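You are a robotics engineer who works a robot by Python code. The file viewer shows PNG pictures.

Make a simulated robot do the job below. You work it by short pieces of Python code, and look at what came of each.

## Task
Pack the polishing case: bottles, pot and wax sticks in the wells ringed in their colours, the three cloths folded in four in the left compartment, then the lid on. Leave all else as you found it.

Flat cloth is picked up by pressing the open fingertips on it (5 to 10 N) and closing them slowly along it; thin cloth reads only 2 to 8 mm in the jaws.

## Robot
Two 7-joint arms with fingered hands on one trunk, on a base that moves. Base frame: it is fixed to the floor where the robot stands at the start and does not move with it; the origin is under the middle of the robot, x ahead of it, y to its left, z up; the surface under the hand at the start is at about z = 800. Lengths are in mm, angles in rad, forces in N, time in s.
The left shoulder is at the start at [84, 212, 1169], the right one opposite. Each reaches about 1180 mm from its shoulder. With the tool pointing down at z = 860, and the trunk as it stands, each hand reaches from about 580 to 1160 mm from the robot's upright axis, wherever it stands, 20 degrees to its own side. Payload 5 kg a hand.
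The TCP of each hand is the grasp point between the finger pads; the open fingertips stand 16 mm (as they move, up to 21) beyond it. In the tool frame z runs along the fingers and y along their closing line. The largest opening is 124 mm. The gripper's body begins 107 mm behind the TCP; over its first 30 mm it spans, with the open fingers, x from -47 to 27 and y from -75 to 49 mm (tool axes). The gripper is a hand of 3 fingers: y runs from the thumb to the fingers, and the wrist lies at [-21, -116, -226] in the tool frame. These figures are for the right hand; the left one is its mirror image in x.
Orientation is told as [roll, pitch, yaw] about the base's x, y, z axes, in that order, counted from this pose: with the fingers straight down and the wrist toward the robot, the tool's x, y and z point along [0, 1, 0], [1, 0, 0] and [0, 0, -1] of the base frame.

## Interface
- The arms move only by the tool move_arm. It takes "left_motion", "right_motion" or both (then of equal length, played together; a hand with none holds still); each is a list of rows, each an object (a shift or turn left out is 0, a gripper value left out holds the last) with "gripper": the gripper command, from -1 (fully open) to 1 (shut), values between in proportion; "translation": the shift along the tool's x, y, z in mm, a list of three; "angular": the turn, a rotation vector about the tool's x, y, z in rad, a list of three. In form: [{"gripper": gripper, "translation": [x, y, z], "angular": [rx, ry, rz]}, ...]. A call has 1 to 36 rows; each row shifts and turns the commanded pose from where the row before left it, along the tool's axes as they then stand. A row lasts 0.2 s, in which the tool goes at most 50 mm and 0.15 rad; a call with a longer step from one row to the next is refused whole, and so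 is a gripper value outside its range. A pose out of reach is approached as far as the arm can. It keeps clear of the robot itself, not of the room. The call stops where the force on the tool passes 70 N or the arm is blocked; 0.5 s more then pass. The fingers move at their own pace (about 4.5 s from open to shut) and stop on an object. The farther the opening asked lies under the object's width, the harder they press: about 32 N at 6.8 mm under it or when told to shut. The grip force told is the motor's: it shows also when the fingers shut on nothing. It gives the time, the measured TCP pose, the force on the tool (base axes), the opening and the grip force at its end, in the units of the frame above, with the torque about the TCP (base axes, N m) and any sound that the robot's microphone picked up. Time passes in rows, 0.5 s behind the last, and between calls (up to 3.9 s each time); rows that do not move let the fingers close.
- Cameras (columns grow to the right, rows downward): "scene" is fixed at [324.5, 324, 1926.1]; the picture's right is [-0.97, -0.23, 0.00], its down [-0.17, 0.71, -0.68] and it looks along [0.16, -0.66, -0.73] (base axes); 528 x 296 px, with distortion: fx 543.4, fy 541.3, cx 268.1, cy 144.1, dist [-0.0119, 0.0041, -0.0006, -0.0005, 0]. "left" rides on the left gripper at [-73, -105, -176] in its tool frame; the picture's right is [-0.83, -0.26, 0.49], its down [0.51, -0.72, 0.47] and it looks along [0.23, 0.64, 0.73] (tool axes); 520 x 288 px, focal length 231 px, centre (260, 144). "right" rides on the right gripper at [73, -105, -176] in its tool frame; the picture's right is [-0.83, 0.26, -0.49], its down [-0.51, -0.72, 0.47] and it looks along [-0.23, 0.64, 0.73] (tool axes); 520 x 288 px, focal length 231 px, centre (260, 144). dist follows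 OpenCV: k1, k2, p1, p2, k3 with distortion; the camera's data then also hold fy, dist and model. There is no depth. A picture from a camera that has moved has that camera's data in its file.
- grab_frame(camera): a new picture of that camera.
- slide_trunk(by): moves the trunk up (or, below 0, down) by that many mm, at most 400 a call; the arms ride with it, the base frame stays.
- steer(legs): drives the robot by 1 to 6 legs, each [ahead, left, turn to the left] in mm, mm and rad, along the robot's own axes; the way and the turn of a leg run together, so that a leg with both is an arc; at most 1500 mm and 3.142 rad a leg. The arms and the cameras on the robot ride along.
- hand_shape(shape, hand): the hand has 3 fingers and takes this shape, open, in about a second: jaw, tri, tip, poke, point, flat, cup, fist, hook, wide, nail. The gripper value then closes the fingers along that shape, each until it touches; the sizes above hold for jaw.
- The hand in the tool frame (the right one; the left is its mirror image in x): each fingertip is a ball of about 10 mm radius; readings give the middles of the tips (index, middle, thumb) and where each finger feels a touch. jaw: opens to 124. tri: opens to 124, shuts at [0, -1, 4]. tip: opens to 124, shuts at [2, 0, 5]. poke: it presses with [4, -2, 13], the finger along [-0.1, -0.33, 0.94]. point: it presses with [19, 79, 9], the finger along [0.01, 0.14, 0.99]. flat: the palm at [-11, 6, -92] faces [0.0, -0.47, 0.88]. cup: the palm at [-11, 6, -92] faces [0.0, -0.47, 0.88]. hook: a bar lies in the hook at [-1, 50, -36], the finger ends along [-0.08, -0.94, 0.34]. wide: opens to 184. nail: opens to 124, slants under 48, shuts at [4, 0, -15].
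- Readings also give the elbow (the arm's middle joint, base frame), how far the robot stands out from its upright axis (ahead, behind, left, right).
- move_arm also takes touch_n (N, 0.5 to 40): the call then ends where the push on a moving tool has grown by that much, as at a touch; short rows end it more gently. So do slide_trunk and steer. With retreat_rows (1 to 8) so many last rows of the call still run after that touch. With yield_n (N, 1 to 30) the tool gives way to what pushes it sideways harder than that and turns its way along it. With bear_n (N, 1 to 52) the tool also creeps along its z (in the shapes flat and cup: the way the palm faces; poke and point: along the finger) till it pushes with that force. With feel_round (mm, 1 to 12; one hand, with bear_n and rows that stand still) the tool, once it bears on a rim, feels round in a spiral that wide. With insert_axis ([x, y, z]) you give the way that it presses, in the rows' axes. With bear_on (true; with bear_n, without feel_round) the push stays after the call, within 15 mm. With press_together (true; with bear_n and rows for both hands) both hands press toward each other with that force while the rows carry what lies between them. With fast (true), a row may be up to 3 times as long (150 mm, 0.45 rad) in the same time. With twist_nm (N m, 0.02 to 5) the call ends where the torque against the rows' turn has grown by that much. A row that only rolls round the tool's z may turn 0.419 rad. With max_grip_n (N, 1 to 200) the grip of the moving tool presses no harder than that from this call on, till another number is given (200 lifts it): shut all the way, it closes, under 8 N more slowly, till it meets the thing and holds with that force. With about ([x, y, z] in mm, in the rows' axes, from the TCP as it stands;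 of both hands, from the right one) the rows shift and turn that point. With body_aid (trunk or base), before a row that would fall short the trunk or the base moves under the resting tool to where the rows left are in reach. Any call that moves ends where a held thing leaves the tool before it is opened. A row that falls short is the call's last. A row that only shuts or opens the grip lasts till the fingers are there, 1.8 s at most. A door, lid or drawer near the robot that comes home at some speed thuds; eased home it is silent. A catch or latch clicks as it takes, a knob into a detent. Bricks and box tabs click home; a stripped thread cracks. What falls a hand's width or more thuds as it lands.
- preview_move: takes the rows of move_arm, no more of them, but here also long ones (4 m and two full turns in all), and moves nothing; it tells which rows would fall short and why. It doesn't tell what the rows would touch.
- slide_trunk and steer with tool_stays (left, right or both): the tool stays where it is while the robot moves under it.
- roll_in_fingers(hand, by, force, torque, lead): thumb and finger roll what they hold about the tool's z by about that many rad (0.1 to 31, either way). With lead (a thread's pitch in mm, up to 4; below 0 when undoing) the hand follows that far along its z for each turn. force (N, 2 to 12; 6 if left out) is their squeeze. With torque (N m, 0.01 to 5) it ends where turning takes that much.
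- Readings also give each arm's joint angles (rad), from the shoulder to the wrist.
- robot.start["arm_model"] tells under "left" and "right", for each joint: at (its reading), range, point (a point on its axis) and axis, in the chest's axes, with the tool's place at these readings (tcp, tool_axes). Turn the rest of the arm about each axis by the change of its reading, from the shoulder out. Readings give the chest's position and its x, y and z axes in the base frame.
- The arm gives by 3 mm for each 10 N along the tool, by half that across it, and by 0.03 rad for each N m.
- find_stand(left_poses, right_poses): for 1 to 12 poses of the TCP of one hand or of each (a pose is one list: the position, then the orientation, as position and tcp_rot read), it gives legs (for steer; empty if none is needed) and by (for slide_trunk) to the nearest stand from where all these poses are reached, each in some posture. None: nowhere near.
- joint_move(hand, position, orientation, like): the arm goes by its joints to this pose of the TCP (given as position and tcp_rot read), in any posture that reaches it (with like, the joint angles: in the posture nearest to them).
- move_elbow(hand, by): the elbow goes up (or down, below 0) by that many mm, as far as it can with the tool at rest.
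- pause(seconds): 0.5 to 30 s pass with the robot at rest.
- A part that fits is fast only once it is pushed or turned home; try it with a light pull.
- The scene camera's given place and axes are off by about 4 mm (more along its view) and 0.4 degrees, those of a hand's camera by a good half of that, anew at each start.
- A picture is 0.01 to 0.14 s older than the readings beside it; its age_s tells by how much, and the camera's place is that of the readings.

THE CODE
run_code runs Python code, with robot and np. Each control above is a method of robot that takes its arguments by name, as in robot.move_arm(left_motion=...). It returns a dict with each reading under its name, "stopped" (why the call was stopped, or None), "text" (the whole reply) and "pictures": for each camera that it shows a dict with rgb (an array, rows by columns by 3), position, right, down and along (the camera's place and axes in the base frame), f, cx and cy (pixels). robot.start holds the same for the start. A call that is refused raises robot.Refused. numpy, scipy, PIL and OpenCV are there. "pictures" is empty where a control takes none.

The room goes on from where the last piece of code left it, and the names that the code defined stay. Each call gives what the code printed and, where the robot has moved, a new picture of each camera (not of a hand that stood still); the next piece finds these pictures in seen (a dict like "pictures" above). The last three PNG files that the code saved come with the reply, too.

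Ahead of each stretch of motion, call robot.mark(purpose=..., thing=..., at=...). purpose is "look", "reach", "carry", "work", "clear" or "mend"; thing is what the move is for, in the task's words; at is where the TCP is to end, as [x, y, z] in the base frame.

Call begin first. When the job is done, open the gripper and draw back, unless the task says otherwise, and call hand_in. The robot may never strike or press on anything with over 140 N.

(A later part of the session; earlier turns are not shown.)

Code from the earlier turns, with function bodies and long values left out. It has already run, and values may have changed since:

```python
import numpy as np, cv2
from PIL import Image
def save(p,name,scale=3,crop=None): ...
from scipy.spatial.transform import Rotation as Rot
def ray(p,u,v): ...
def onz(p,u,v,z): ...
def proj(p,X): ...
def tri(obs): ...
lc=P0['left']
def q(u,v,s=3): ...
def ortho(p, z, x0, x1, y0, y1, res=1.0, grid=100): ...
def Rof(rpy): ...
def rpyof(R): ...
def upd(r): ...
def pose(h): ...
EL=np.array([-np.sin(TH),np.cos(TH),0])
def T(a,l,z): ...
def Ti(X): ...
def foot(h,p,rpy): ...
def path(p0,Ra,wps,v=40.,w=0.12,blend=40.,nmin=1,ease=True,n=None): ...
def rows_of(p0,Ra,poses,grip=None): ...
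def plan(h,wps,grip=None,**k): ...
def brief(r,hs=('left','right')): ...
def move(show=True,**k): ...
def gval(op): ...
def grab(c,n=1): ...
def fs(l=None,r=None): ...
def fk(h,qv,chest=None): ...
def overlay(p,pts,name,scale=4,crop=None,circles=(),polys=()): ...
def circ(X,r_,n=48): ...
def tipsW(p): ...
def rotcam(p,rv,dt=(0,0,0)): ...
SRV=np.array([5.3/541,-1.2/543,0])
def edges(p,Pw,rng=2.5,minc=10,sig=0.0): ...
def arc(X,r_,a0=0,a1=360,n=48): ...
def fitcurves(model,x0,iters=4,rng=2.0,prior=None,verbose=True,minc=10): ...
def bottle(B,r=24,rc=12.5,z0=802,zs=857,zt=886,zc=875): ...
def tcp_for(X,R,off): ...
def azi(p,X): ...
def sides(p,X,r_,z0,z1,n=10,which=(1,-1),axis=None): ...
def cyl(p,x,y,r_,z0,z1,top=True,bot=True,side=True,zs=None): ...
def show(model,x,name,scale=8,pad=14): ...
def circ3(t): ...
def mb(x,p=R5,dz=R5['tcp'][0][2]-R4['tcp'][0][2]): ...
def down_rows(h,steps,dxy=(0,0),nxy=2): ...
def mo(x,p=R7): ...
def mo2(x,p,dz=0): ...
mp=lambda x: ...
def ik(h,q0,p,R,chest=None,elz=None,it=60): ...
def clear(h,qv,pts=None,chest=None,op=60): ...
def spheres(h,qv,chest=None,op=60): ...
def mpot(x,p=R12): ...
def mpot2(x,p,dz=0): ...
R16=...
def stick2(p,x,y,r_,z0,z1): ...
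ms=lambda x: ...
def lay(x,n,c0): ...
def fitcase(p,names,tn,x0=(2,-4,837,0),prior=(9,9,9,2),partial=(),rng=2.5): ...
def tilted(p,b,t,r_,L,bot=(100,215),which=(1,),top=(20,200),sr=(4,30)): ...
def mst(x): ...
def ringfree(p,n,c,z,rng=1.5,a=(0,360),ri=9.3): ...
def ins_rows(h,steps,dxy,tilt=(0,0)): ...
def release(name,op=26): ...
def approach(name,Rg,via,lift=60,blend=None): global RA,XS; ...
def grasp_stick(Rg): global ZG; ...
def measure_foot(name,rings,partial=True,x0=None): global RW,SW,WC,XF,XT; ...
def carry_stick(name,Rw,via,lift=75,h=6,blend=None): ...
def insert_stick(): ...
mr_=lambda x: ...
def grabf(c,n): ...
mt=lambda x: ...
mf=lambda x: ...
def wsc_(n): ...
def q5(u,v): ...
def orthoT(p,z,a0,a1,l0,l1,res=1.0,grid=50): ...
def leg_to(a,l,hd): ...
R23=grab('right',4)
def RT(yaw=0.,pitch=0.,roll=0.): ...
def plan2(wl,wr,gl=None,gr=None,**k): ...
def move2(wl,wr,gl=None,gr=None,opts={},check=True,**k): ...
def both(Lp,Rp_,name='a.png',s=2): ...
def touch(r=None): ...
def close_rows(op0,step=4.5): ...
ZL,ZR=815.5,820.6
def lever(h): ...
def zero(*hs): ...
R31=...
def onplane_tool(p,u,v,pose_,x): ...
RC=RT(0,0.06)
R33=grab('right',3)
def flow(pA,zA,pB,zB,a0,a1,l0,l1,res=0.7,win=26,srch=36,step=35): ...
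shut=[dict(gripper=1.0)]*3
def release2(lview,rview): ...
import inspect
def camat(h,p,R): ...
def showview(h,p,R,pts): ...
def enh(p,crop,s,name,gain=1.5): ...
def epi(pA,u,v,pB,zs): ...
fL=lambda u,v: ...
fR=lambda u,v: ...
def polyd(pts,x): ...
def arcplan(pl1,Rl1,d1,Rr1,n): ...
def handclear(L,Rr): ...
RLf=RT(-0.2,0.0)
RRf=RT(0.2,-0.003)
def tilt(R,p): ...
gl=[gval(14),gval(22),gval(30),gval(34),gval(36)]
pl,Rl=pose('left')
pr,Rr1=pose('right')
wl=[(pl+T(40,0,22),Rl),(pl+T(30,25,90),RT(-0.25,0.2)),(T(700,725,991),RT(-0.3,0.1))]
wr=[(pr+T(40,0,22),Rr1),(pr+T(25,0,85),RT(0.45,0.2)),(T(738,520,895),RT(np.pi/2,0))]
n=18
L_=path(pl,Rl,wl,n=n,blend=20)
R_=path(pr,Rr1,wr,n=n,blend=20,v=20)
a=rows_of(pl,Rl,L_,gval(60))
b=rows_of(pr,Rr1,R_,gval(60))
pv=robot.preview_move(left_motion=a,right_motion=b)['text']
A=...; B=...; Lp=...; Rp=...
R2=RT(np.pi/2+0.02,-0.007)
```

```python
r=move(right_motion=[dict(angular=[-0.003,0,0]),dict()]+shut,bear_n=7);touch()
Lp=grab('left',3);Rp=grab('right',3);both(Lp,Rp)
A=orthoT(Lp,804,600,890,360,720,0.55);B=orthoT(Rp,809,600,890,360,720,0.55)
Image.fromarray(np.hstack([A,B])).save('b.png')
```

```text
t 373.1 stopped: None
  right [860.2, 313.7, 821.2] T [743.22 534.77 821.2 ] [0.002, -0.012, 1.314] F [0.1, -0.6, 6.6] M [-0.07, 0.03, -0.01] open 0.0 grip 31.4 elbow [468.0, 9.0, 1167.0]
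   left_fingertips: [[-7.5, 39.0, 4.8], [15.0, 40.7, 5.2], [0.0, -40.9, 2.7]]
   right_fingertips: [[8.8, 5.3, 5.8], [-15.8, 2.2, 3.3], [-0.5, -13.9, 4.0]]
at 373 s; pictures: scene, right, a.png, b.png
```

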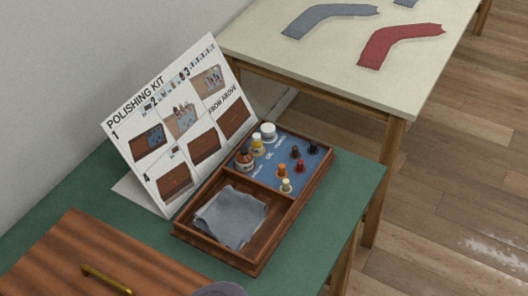

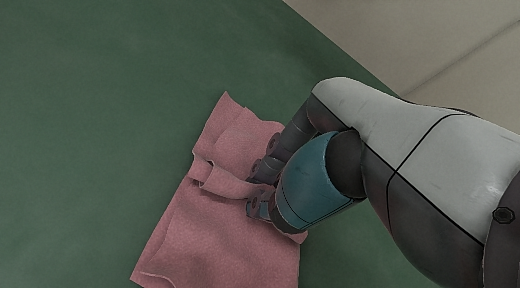

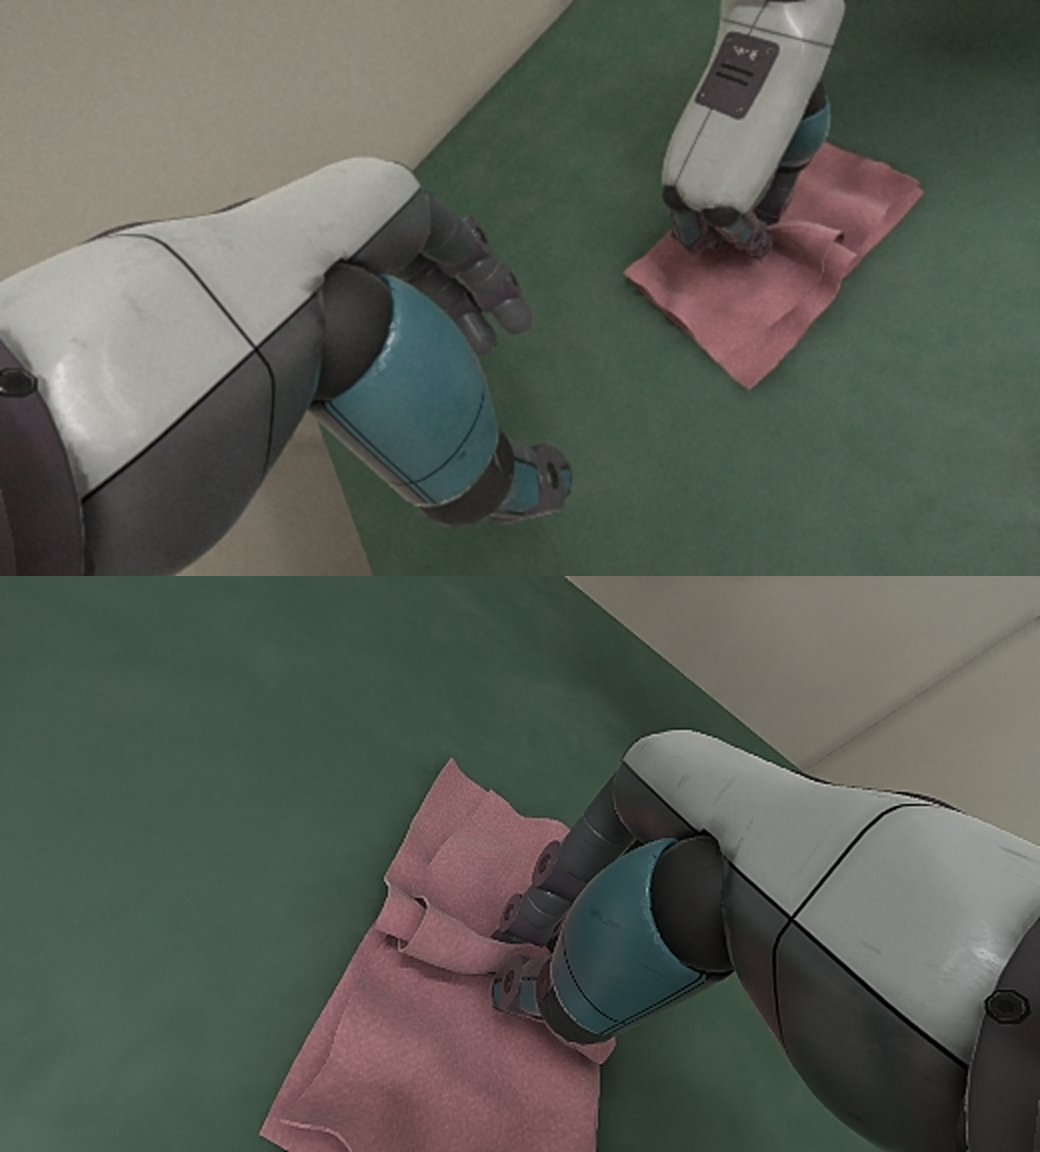

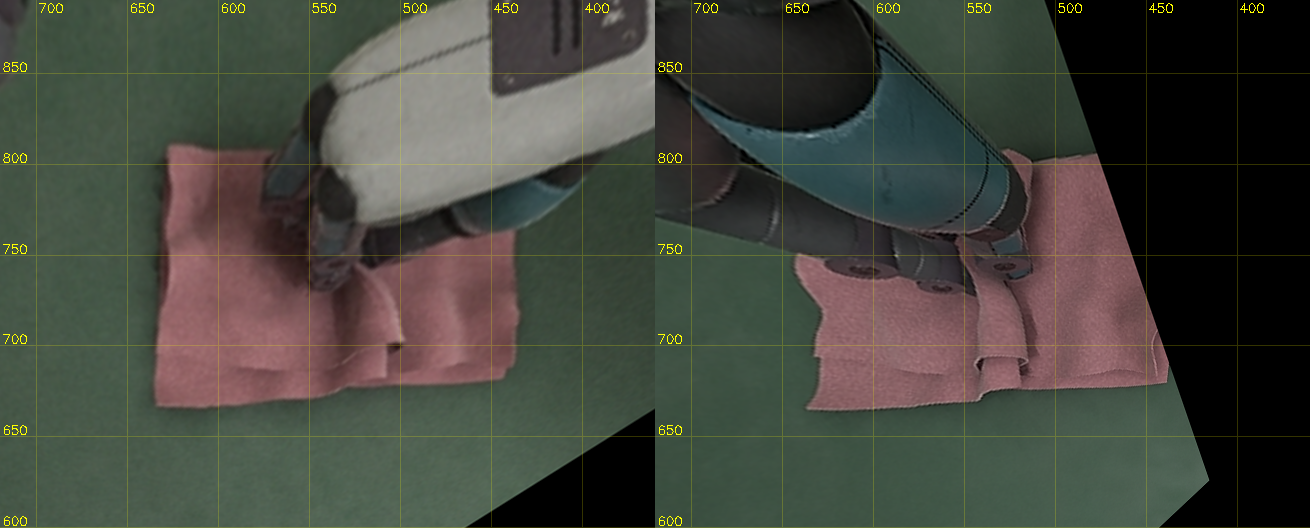

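```python
p,R=pose('right')
robot.mark(purpose='work',thing='pink cloth',at=[float(x) for x in p+[0,0,160]])
r=move(right_motion=plan('right',[(p+np.array([0,0,160.]),RT(np.pi/2))],1.0,v=18))
touch()
Lp=grab('left',3);Rp=grab('right',3)
both(Lp,Rp,'a.png')
```

```text
t 376.0 stopped: None
  right [859.9, 313.9, 978.1] T [742.88 534.88 978.1 ] [0.0, -0.005, 1.298] F [0.0, 0.4, 0.0] M [-0.09, -0.01, -0.01] open 0.0 grip 31.7 elbow [478.1, -42.0, 1248.0]
   left_fingertips: [[-7.5, 39.0, 4.8], [15.0, 40.7, 5.2], [0.0, -40.9, 2.7]]
   right_fingertips: [[8.8, 5.3, 5.8], [-16.3, 1.2, 3.2], [-0.4, -13.0, 4.2]]
at 378 s; pictures: scene, right, a.png
```

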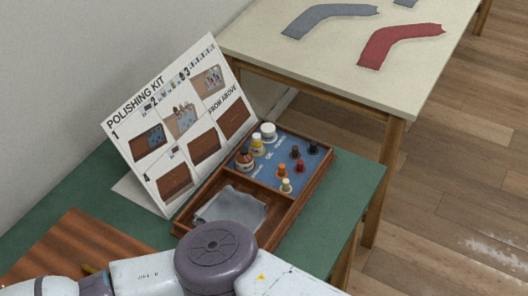

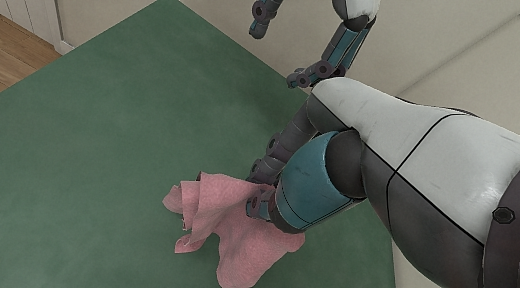

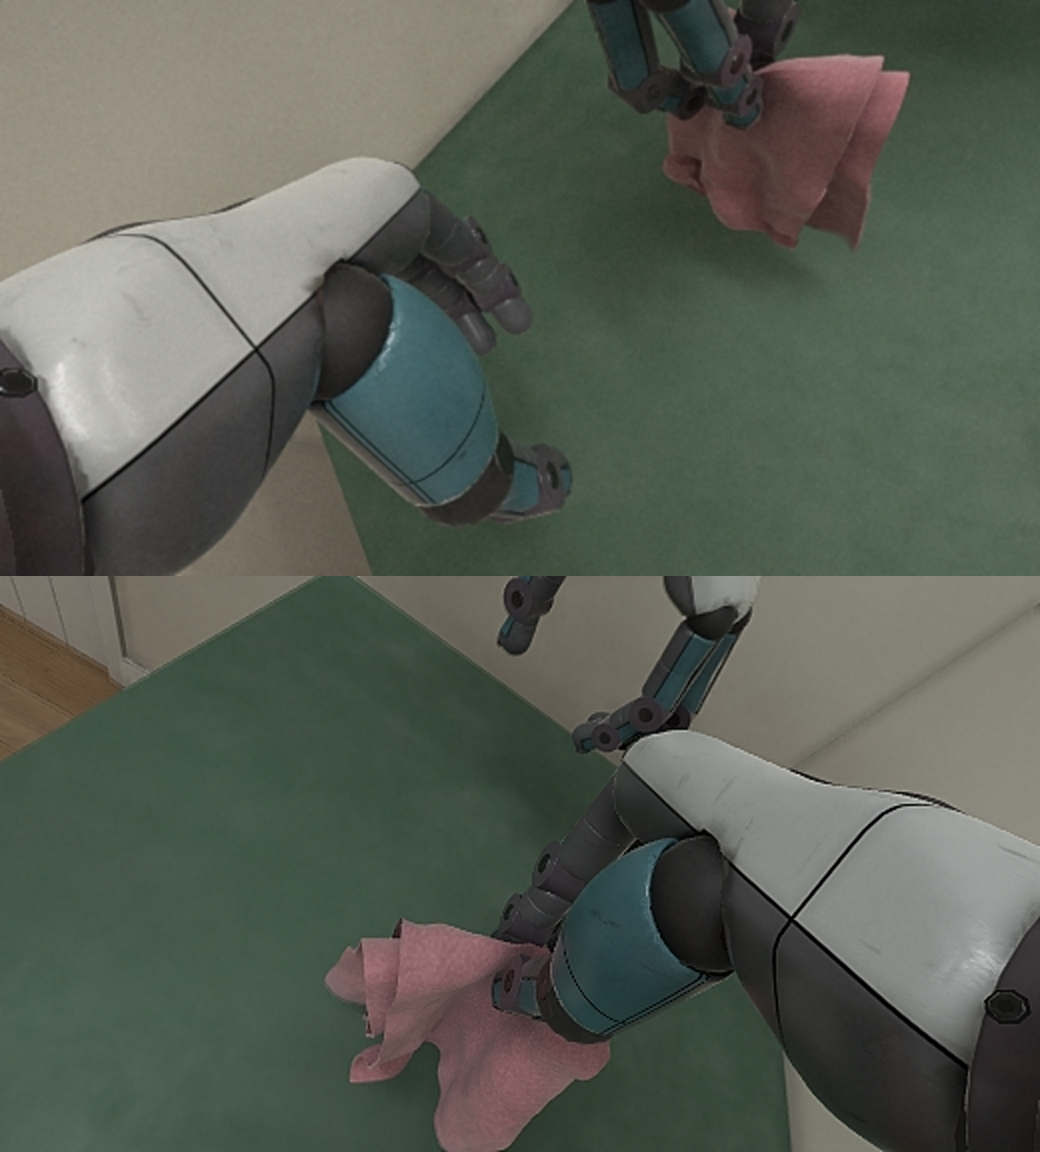

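```python
robot.mark(purpose='carry',thing='pink cloth',at=[float(x) for x in T(727,-255,856)])
wps=[(T(650,330,1055),RT(1.1)),(T(585,-60,1055),RT(0.3)),(T(490,-257,1005),RC),(T(490,-257,936),RC)]
rows=plan('right',wps,1.0,v=33,w=0.10,blend=[70,90,30])
pv=robot.preview_move(right_motion=rows)['text'];print(len(rows),pv)
if 'every row' in pv:
    r=move(right_motion=rows)
    Rp=grab('right',3);S=grab('scene',4)
    save(Rp,'a.png',2);save(S,'b.png',4,crop=(140,100,400,296))
```

```text
30 every row is in reach
right fingertips at the last pose, as now bent (base frame): [[410.0, -374.0, 934.0], [400.0, -397.0, 938.0], [391.0, -378.0, 938.0]]
t 384.1 stopped: None
  right [403.7, -381.0, 940.4] T [ 491.74 -257.54  940.4 ] [-0.008, 0.058, -0.269] F [-0.3, 0.3, 0.2] M [-0.06, -0.03, -0.01] open 0.0 grip 31.6 elbow [-80.0, -283.9, 1382.1]
at 385 s; pictures: scene, right, a.png, b.png
```

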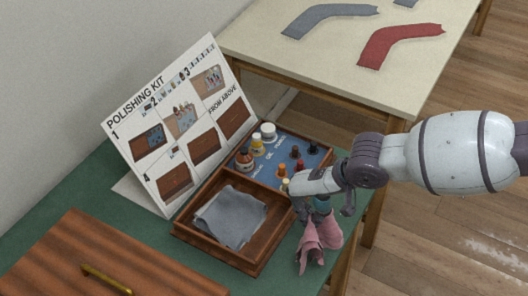

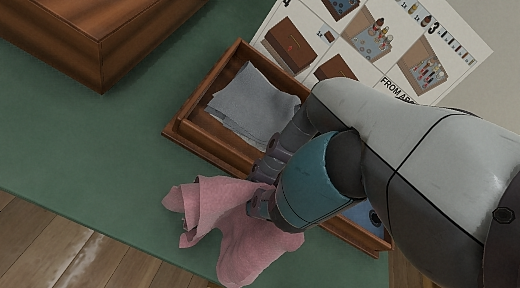

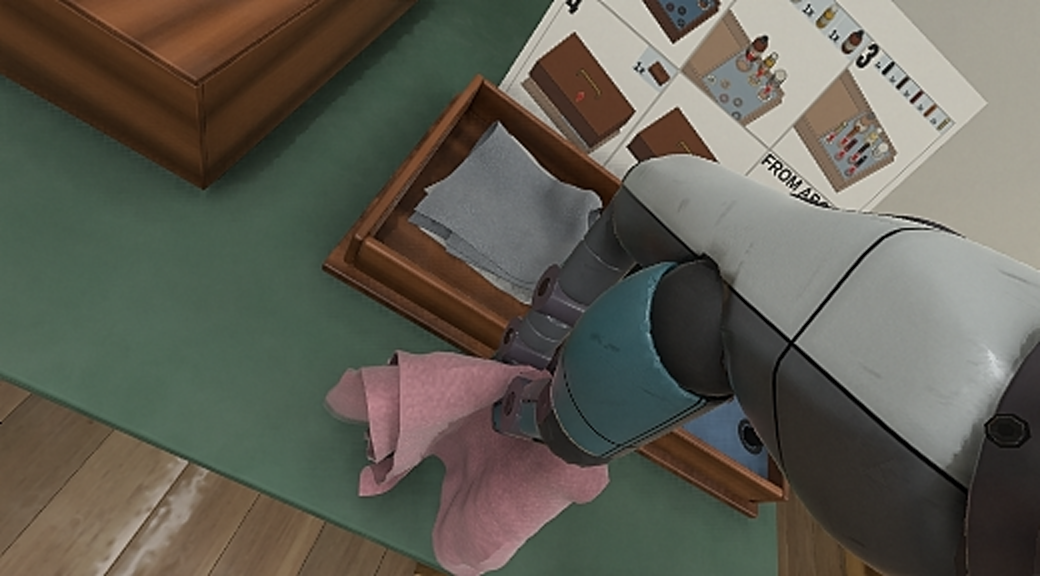

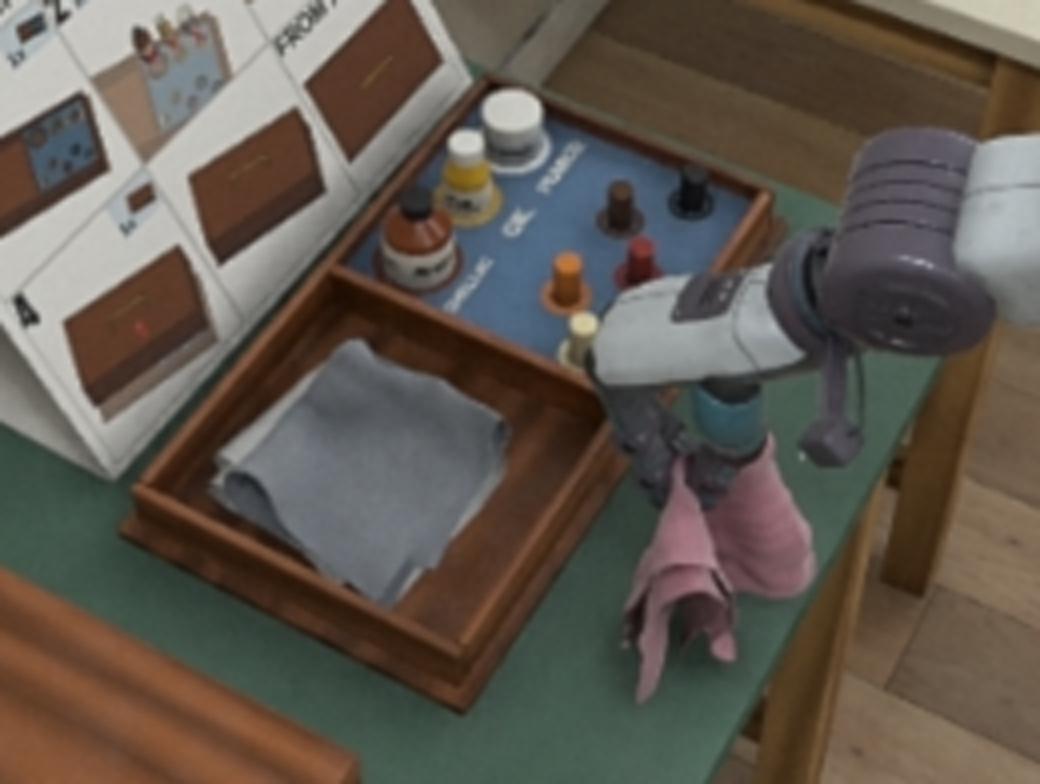

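```python
wps=[(T(600,-255,906),RC),(T(692,-254,874),RC),(T(725,-254,856),RT(0,0.08))]
rows=plan('right',wps,1.0,v=16,w=0.1,blend=[40,20])
pv=robot.preview_move(right_motion=rows)['text'];print(len(rows),pv)
if 'every row' in pv:
    r=move(right_motion=rows)
    Rp=grab('right',3);S=grab('scene',4)
    save(Rp,'a.png',2);save(S,'b.png',5,crop=(150,130,350,296))
```

```text
18 every row is in reach
right fingertips at the last pose, as now bent (base frame): [[636.0, -434.0, 850.0], [625.0, -457.0, 853.0], [616.0, -438.0, 853.0]]
t 388.8 stopped: None
  right [629.6, -441.4, 856.0] T [ 725.55 -254.56  856.  ] [0.002, 0.075, -0.276] F [-0.3, 0.4, 0.4] M [-0.06, 0.02, -0.01] open 0.0 grip 32.3 elbow [159.0, -289.9, 1285.0]
at 389 s; pictures: scene, right, a.png, b.png
```

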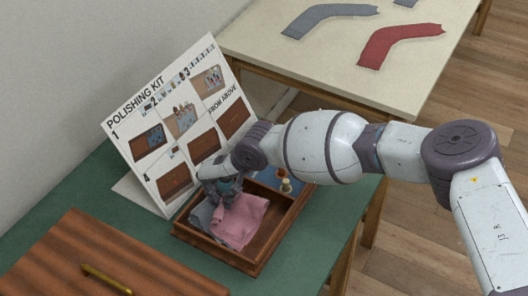

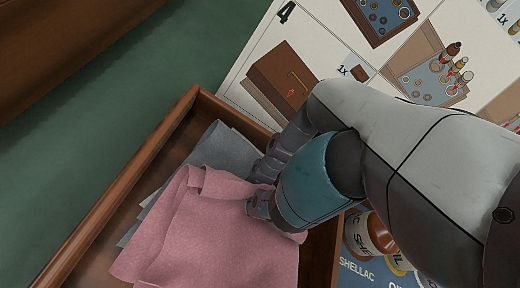

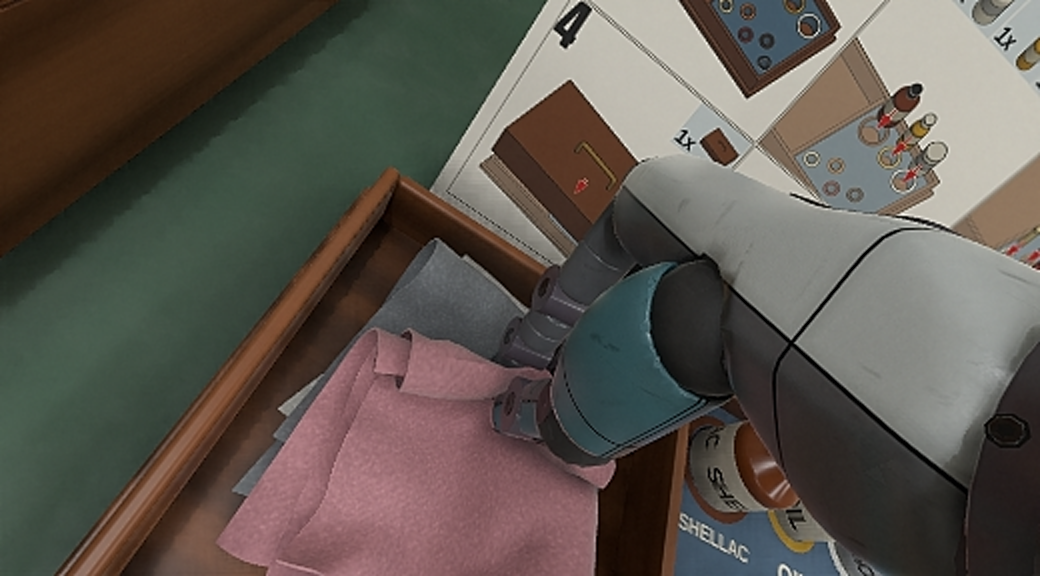

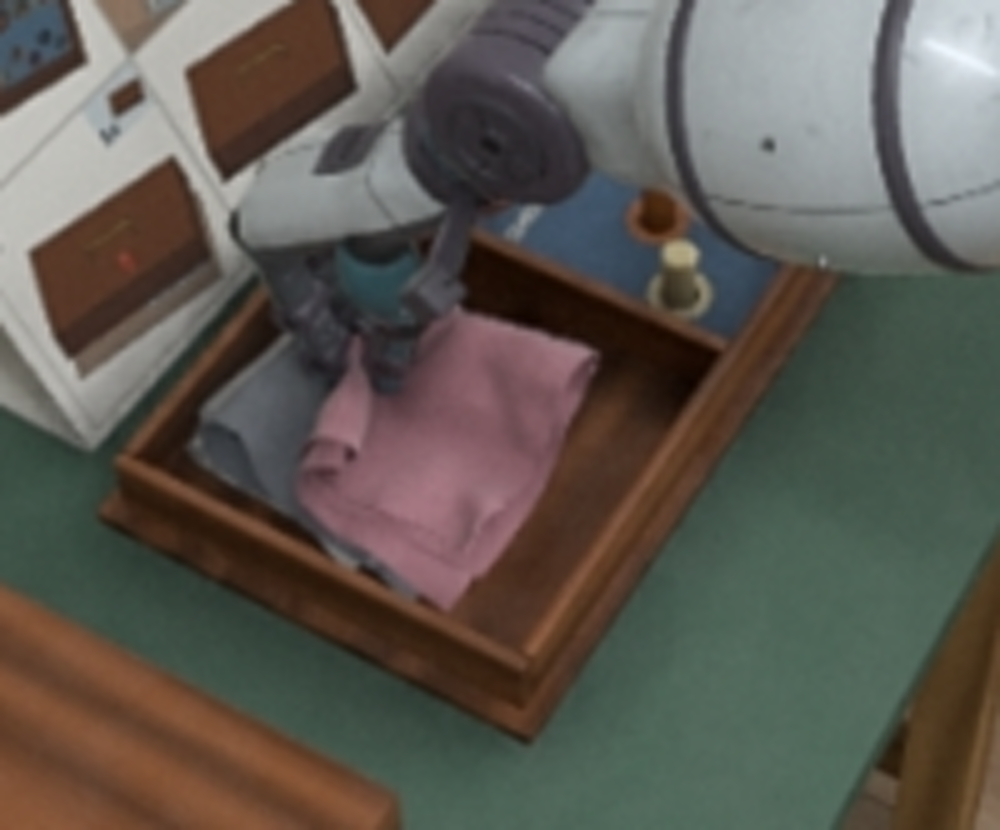

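```python
p,R=pose('right')
robot.mark(purpose='clear',thing='pink cloth',at=[float(x) for x in T(700,-215,1005)])
rows=plan('right',[(T(733,-254,858),R)],[gval(14),gval(20),gval(24),gval(26)],n=4,ease=False)
r=move(right_motion=rows)
rows=plan('right',[(T(742,-255,874),R),(T(745,-255,900),R),(T(720,-255,965),RC),(T(690,-245,1010),RT(0.25,0.06))],gval(26),v=22,blend=[8,15,30])
print(len(rows),robot.preview_move(right_motion=rows)['text'])
r=move(right_motion=rows)
Rp=grab('right',6);S=grab('scene',6)
save(Rp,'a.png',2);save(S,'b.png',5,crop=(150,130,350,296))
```

```text
t 390.1 stopped: None
  right [635.5, -443.1, 857.6] T [ 731.69 -254.6   857.6 ] [-0.002, 0.082, -0.276] F [0.0, 0.4, 0.1] M [-0.08, 0.0, -0.04] open 23.9 grip 0.1 elbow [165.9, -288.0, 1284.0]
10 every row is in reach
right fingertips at the last pose, as now bent (base frame): [[620.0, -416.0, 1004.0], [619.0, -440.0, 1004.0], [574.0, -423.0, 1009.0]]
t 392.6 stopped: None
  right [597.9, -423.1, 1011.0] T [ 690.08 -245.52 1011.  ] [-0.002, 0.054, -0.025] F [0.2, 0.4, 0.7] M [-0.08, 0.08, -0.02] open 26.0 grip 0.1 elbow [84.0, -305.9, 1341.2]
at 393 s; pictures: scene, right, a.png, b.png
```

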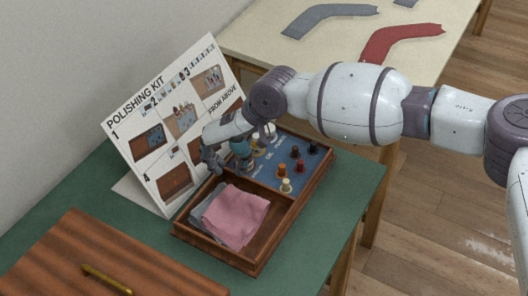

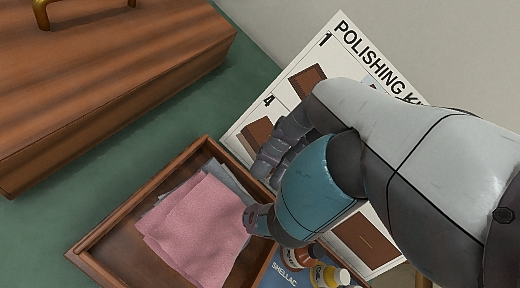

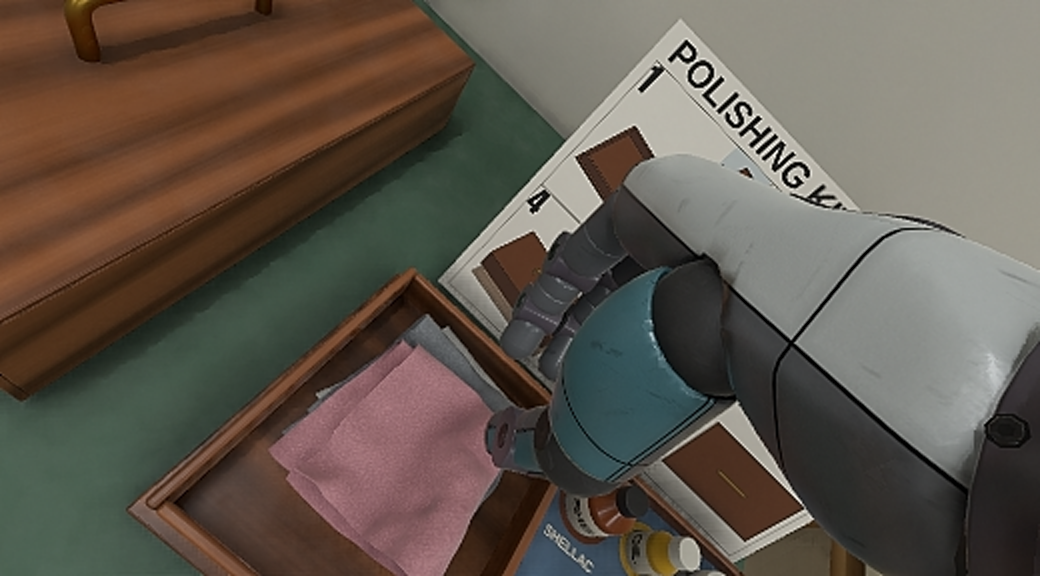

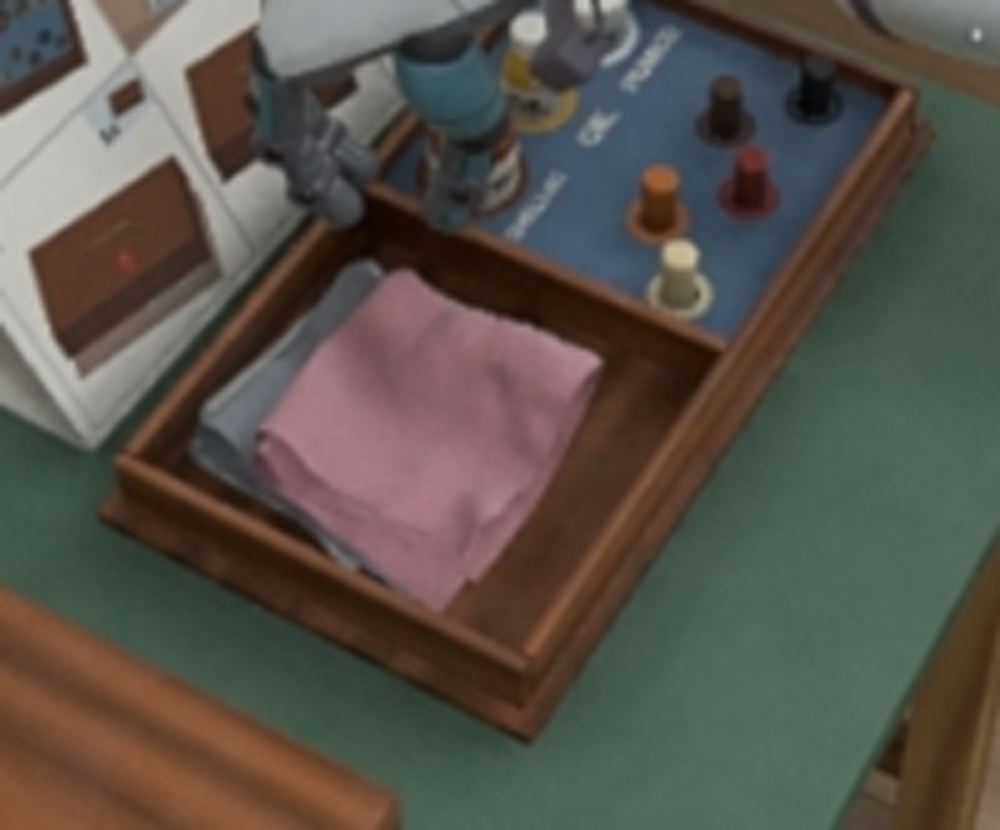

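```python
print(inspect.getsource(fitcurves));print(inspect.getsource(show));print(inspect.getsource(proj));print(SRV)
Rp=grab('right',12);S=grab('scene',24)
V1=Rp;S1=S
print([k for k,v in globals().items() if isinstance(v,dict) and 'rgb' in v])
enh(V1,(0,0,260,288),4,'a.png',1.6);enh(S1,(0,100,380,296),3,'b.png',1.5)
```

```text
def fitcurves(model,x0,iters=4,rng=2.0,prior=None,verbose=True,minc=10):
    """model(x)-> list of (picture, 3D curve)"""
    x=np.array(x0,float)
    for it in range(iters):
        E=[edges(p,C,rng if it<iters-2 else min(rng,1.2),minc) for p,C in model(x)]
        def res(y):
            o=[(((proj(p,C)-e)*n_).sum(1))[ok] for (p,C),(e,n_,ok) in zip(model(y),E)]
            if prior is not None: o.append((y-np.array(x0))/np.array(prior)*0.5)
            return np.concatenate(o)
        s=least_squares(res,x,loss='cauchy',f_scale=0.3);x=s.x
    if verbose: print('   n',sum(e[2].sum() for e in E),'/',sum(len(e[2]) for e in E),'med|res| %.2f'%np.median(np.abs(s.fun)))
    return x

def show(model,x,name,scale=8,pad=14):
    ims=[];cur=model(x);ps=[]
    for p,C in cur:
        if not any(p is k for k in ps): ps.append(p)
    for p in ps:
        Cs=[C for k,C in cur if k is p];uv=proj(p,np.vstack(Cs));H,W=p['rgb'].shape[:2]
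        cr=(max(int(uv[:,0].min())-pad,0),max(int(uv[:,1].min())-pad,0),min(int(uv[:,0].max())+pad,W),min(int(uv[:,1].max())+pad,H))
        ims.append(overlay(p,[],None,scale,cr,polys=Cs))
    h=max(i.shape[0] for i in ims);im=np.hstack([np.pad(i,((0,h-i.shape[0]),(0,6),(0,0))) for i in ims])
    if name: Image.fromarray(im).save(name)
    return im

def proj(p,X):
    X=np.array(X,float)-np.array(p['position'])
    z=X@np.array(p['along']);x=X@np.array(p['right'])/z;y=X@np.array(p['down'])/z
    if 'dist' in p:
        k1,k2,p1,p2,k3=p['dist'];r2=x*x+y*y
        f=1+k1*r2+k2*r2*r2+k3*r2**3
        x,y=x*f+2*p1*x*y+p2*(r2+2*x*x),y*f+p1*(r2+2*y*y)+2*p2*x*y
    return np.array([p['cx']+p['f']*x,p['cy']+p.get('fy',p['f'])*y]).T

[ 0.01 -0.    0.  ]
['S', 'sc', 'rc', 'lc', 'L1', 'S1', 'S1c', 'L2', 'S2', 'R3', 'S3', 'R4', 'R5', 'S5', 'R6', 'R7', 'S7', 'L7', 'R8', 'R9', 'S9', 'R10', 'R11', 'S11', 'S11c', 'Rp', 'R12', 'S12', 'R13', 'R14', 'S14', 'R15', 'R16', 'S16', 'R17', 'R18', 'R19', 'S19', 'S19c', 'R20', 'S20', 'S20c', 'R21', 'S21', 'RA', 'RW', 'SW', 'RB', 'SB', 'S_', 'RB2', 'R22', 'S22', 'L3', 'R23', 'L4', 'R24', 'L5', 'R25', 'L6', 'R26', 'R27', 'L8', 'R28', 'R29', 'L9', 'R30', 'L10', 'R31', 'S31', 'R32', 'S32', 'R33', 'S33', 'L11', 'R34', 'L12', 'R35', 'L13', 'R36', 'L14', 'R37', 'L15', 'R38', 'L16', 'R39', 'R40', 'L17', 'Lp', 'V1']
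at 393 s; pictures: a.png, b.png
```

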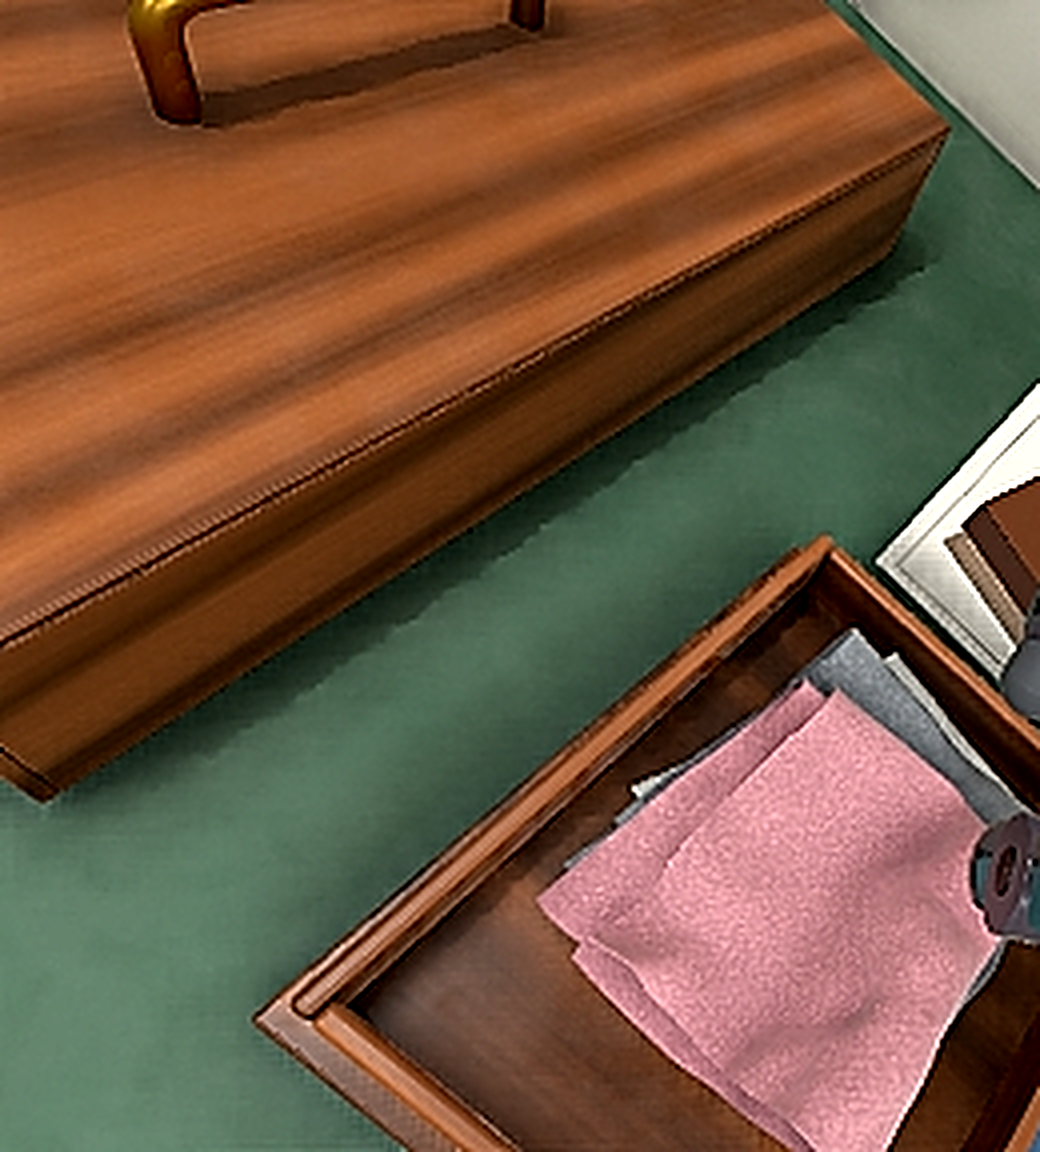

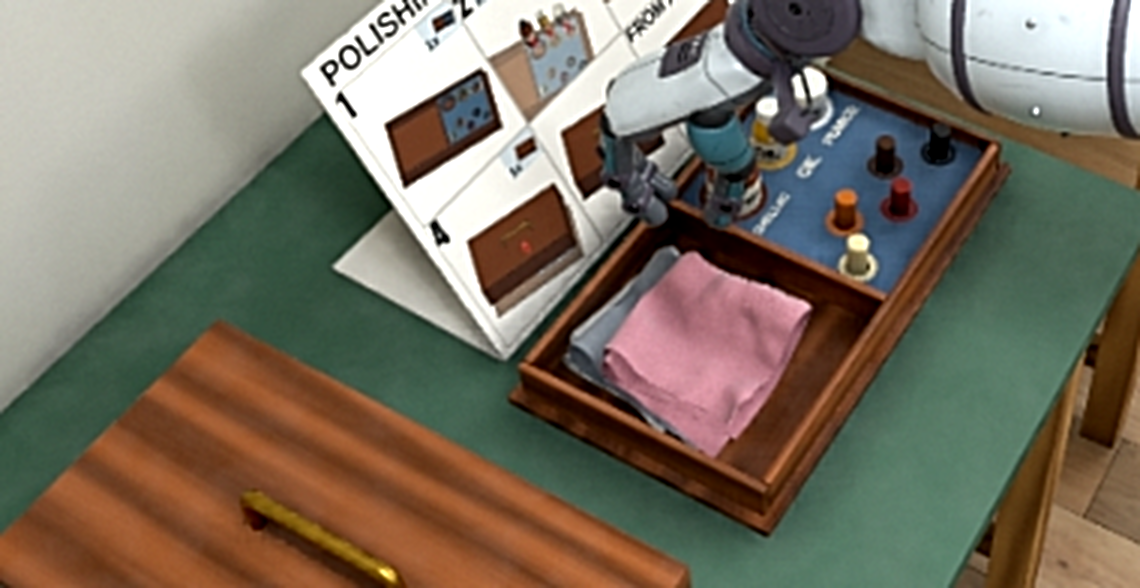

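```python
names=[k for k,v in globals().items() if isinstance(v,dict) and 'rgb' in v and k[0] in 'RLrl' and k not in('Rp','Lp')]
ims=[]
for k in names:
    im=cv2.resize(globals()[k]['rgb'],(260,144),interpolation=cv2.INTER_AREA).copy();cv2.putText(im,k,(3,14),0,0.5,(255,255,0),1);ims.append(im)
while len(ims)%6: ims.append(np.zeros_like(ims[0]))
Image.fromarray(np.vstack([np.hstack(ims[i:i+6]) for i in range(0,len(ims),6)])).save('a.png')
```

```text
at 393 s; pictures: a.png
```

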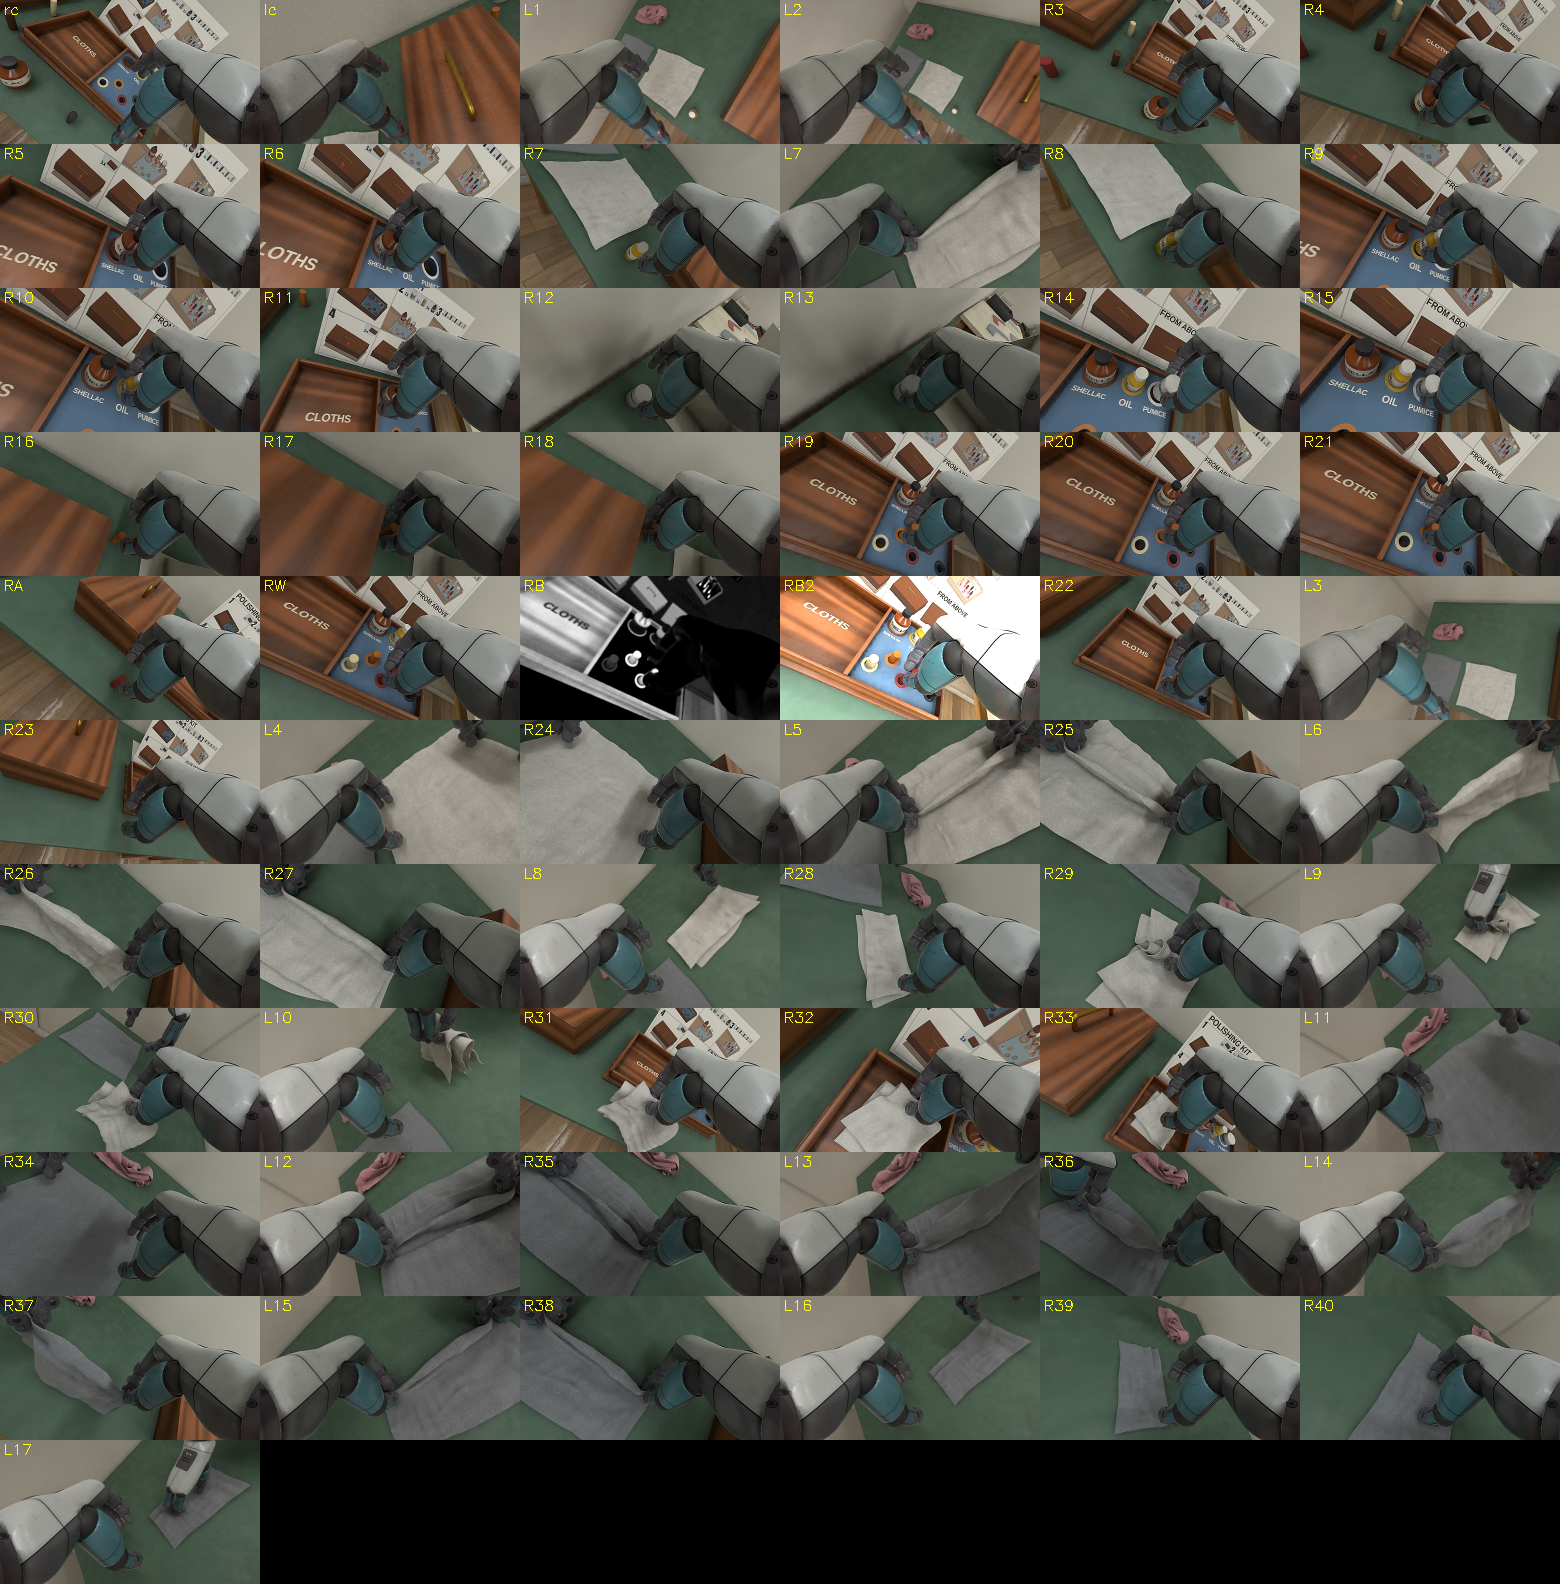

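```python
def boxf(ca,cl,yaw):
    c,s=np.cos(yaw),np.sin(yaw)
    return lambda x,y,z: T(ca+c*x-s*y,cl+s*x+c*y,z)
def seg(A,B,n=30,t0=0.04,t1=0.96): return A+np.linspace(t0,t1,n)[:,None]*(B-A)
def boxedges(f,hx,hy,z0,z1):
    E={}
    for nm,(x0,y0,x1,y1) in dict(near=(-hx,-hy,-hx,hy),far=(hx,-hy,hx,hy),right=(-hx,-hy,hx,-hy),left=(-hx,hy,hx,hy)).items():
        E[nm+'T']=(f(x0,y0,z1),f(x1,y1,z1));E[nm+'B']=(f(x0,y0,z0),f(x1,y1,z0))
    for nm,(x,y) in dict(nr=(-hx,-hy),nl=(-hx,hy),fr=(hx,-hy),fl=(hx,hy)).items(): E[nm]=(f(x,y,z0),f(x,y,z1))
    return E
f=boxf(786,75,0);E=boxedges(f,215,120,804,895)
hb=[np.array([f(-70,0,895),f(-70,0,929),f(70,0,929),f(70,0,895)])]
ims=[overlay(p,[],None,2,None,polys=[seg(*e,t0=0,t1=1) for e in E.values()]+hb) for p in (RA,R23,R33,V1)]
Image.fromarray(np.vstack([np.hstack(ims[:2]),np.hstack(ims[2:])])).save('a.png')
ims=[overlay(p,[],None,2,(0,0,520,288),polys=[seg(*e,t0=0,t1=1) for e in E.values()]+hb) for p in (lc,R16,R31,rotcam(S1,SRV))]
Image.fromarray(np.vstack([np.hstack(ims[:2]),np.hstack(ims[2:])])).save('b.png')
```

```text
at 393 s; pictures: none, as the robot has not moved
```

```python
import os
print(os.getcwd(),os.path.getsize('a.png'))
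P=[seg(*e,t0=0,t1=1) for e in E.values()]+hb
Image.fromarray(np.vstack([overlay(p,[],None,2,None,polys=P) for p in (RA,R23)])).save('a.png')
Image.fromarray(np.vstack([overlay(p,[],None,2,None,polys=P) for p in (R33,V1)])).save('b.png')
Image.fromarray(np.vstack([overlay(p,[],None,2,(0,0,520,288),polys=P) for p in (lc,R16)])).save('c.png')
```

```text
/workdir/runs/start0 2373284
at 393 s; pictures: a.png, b.png, c.png
```

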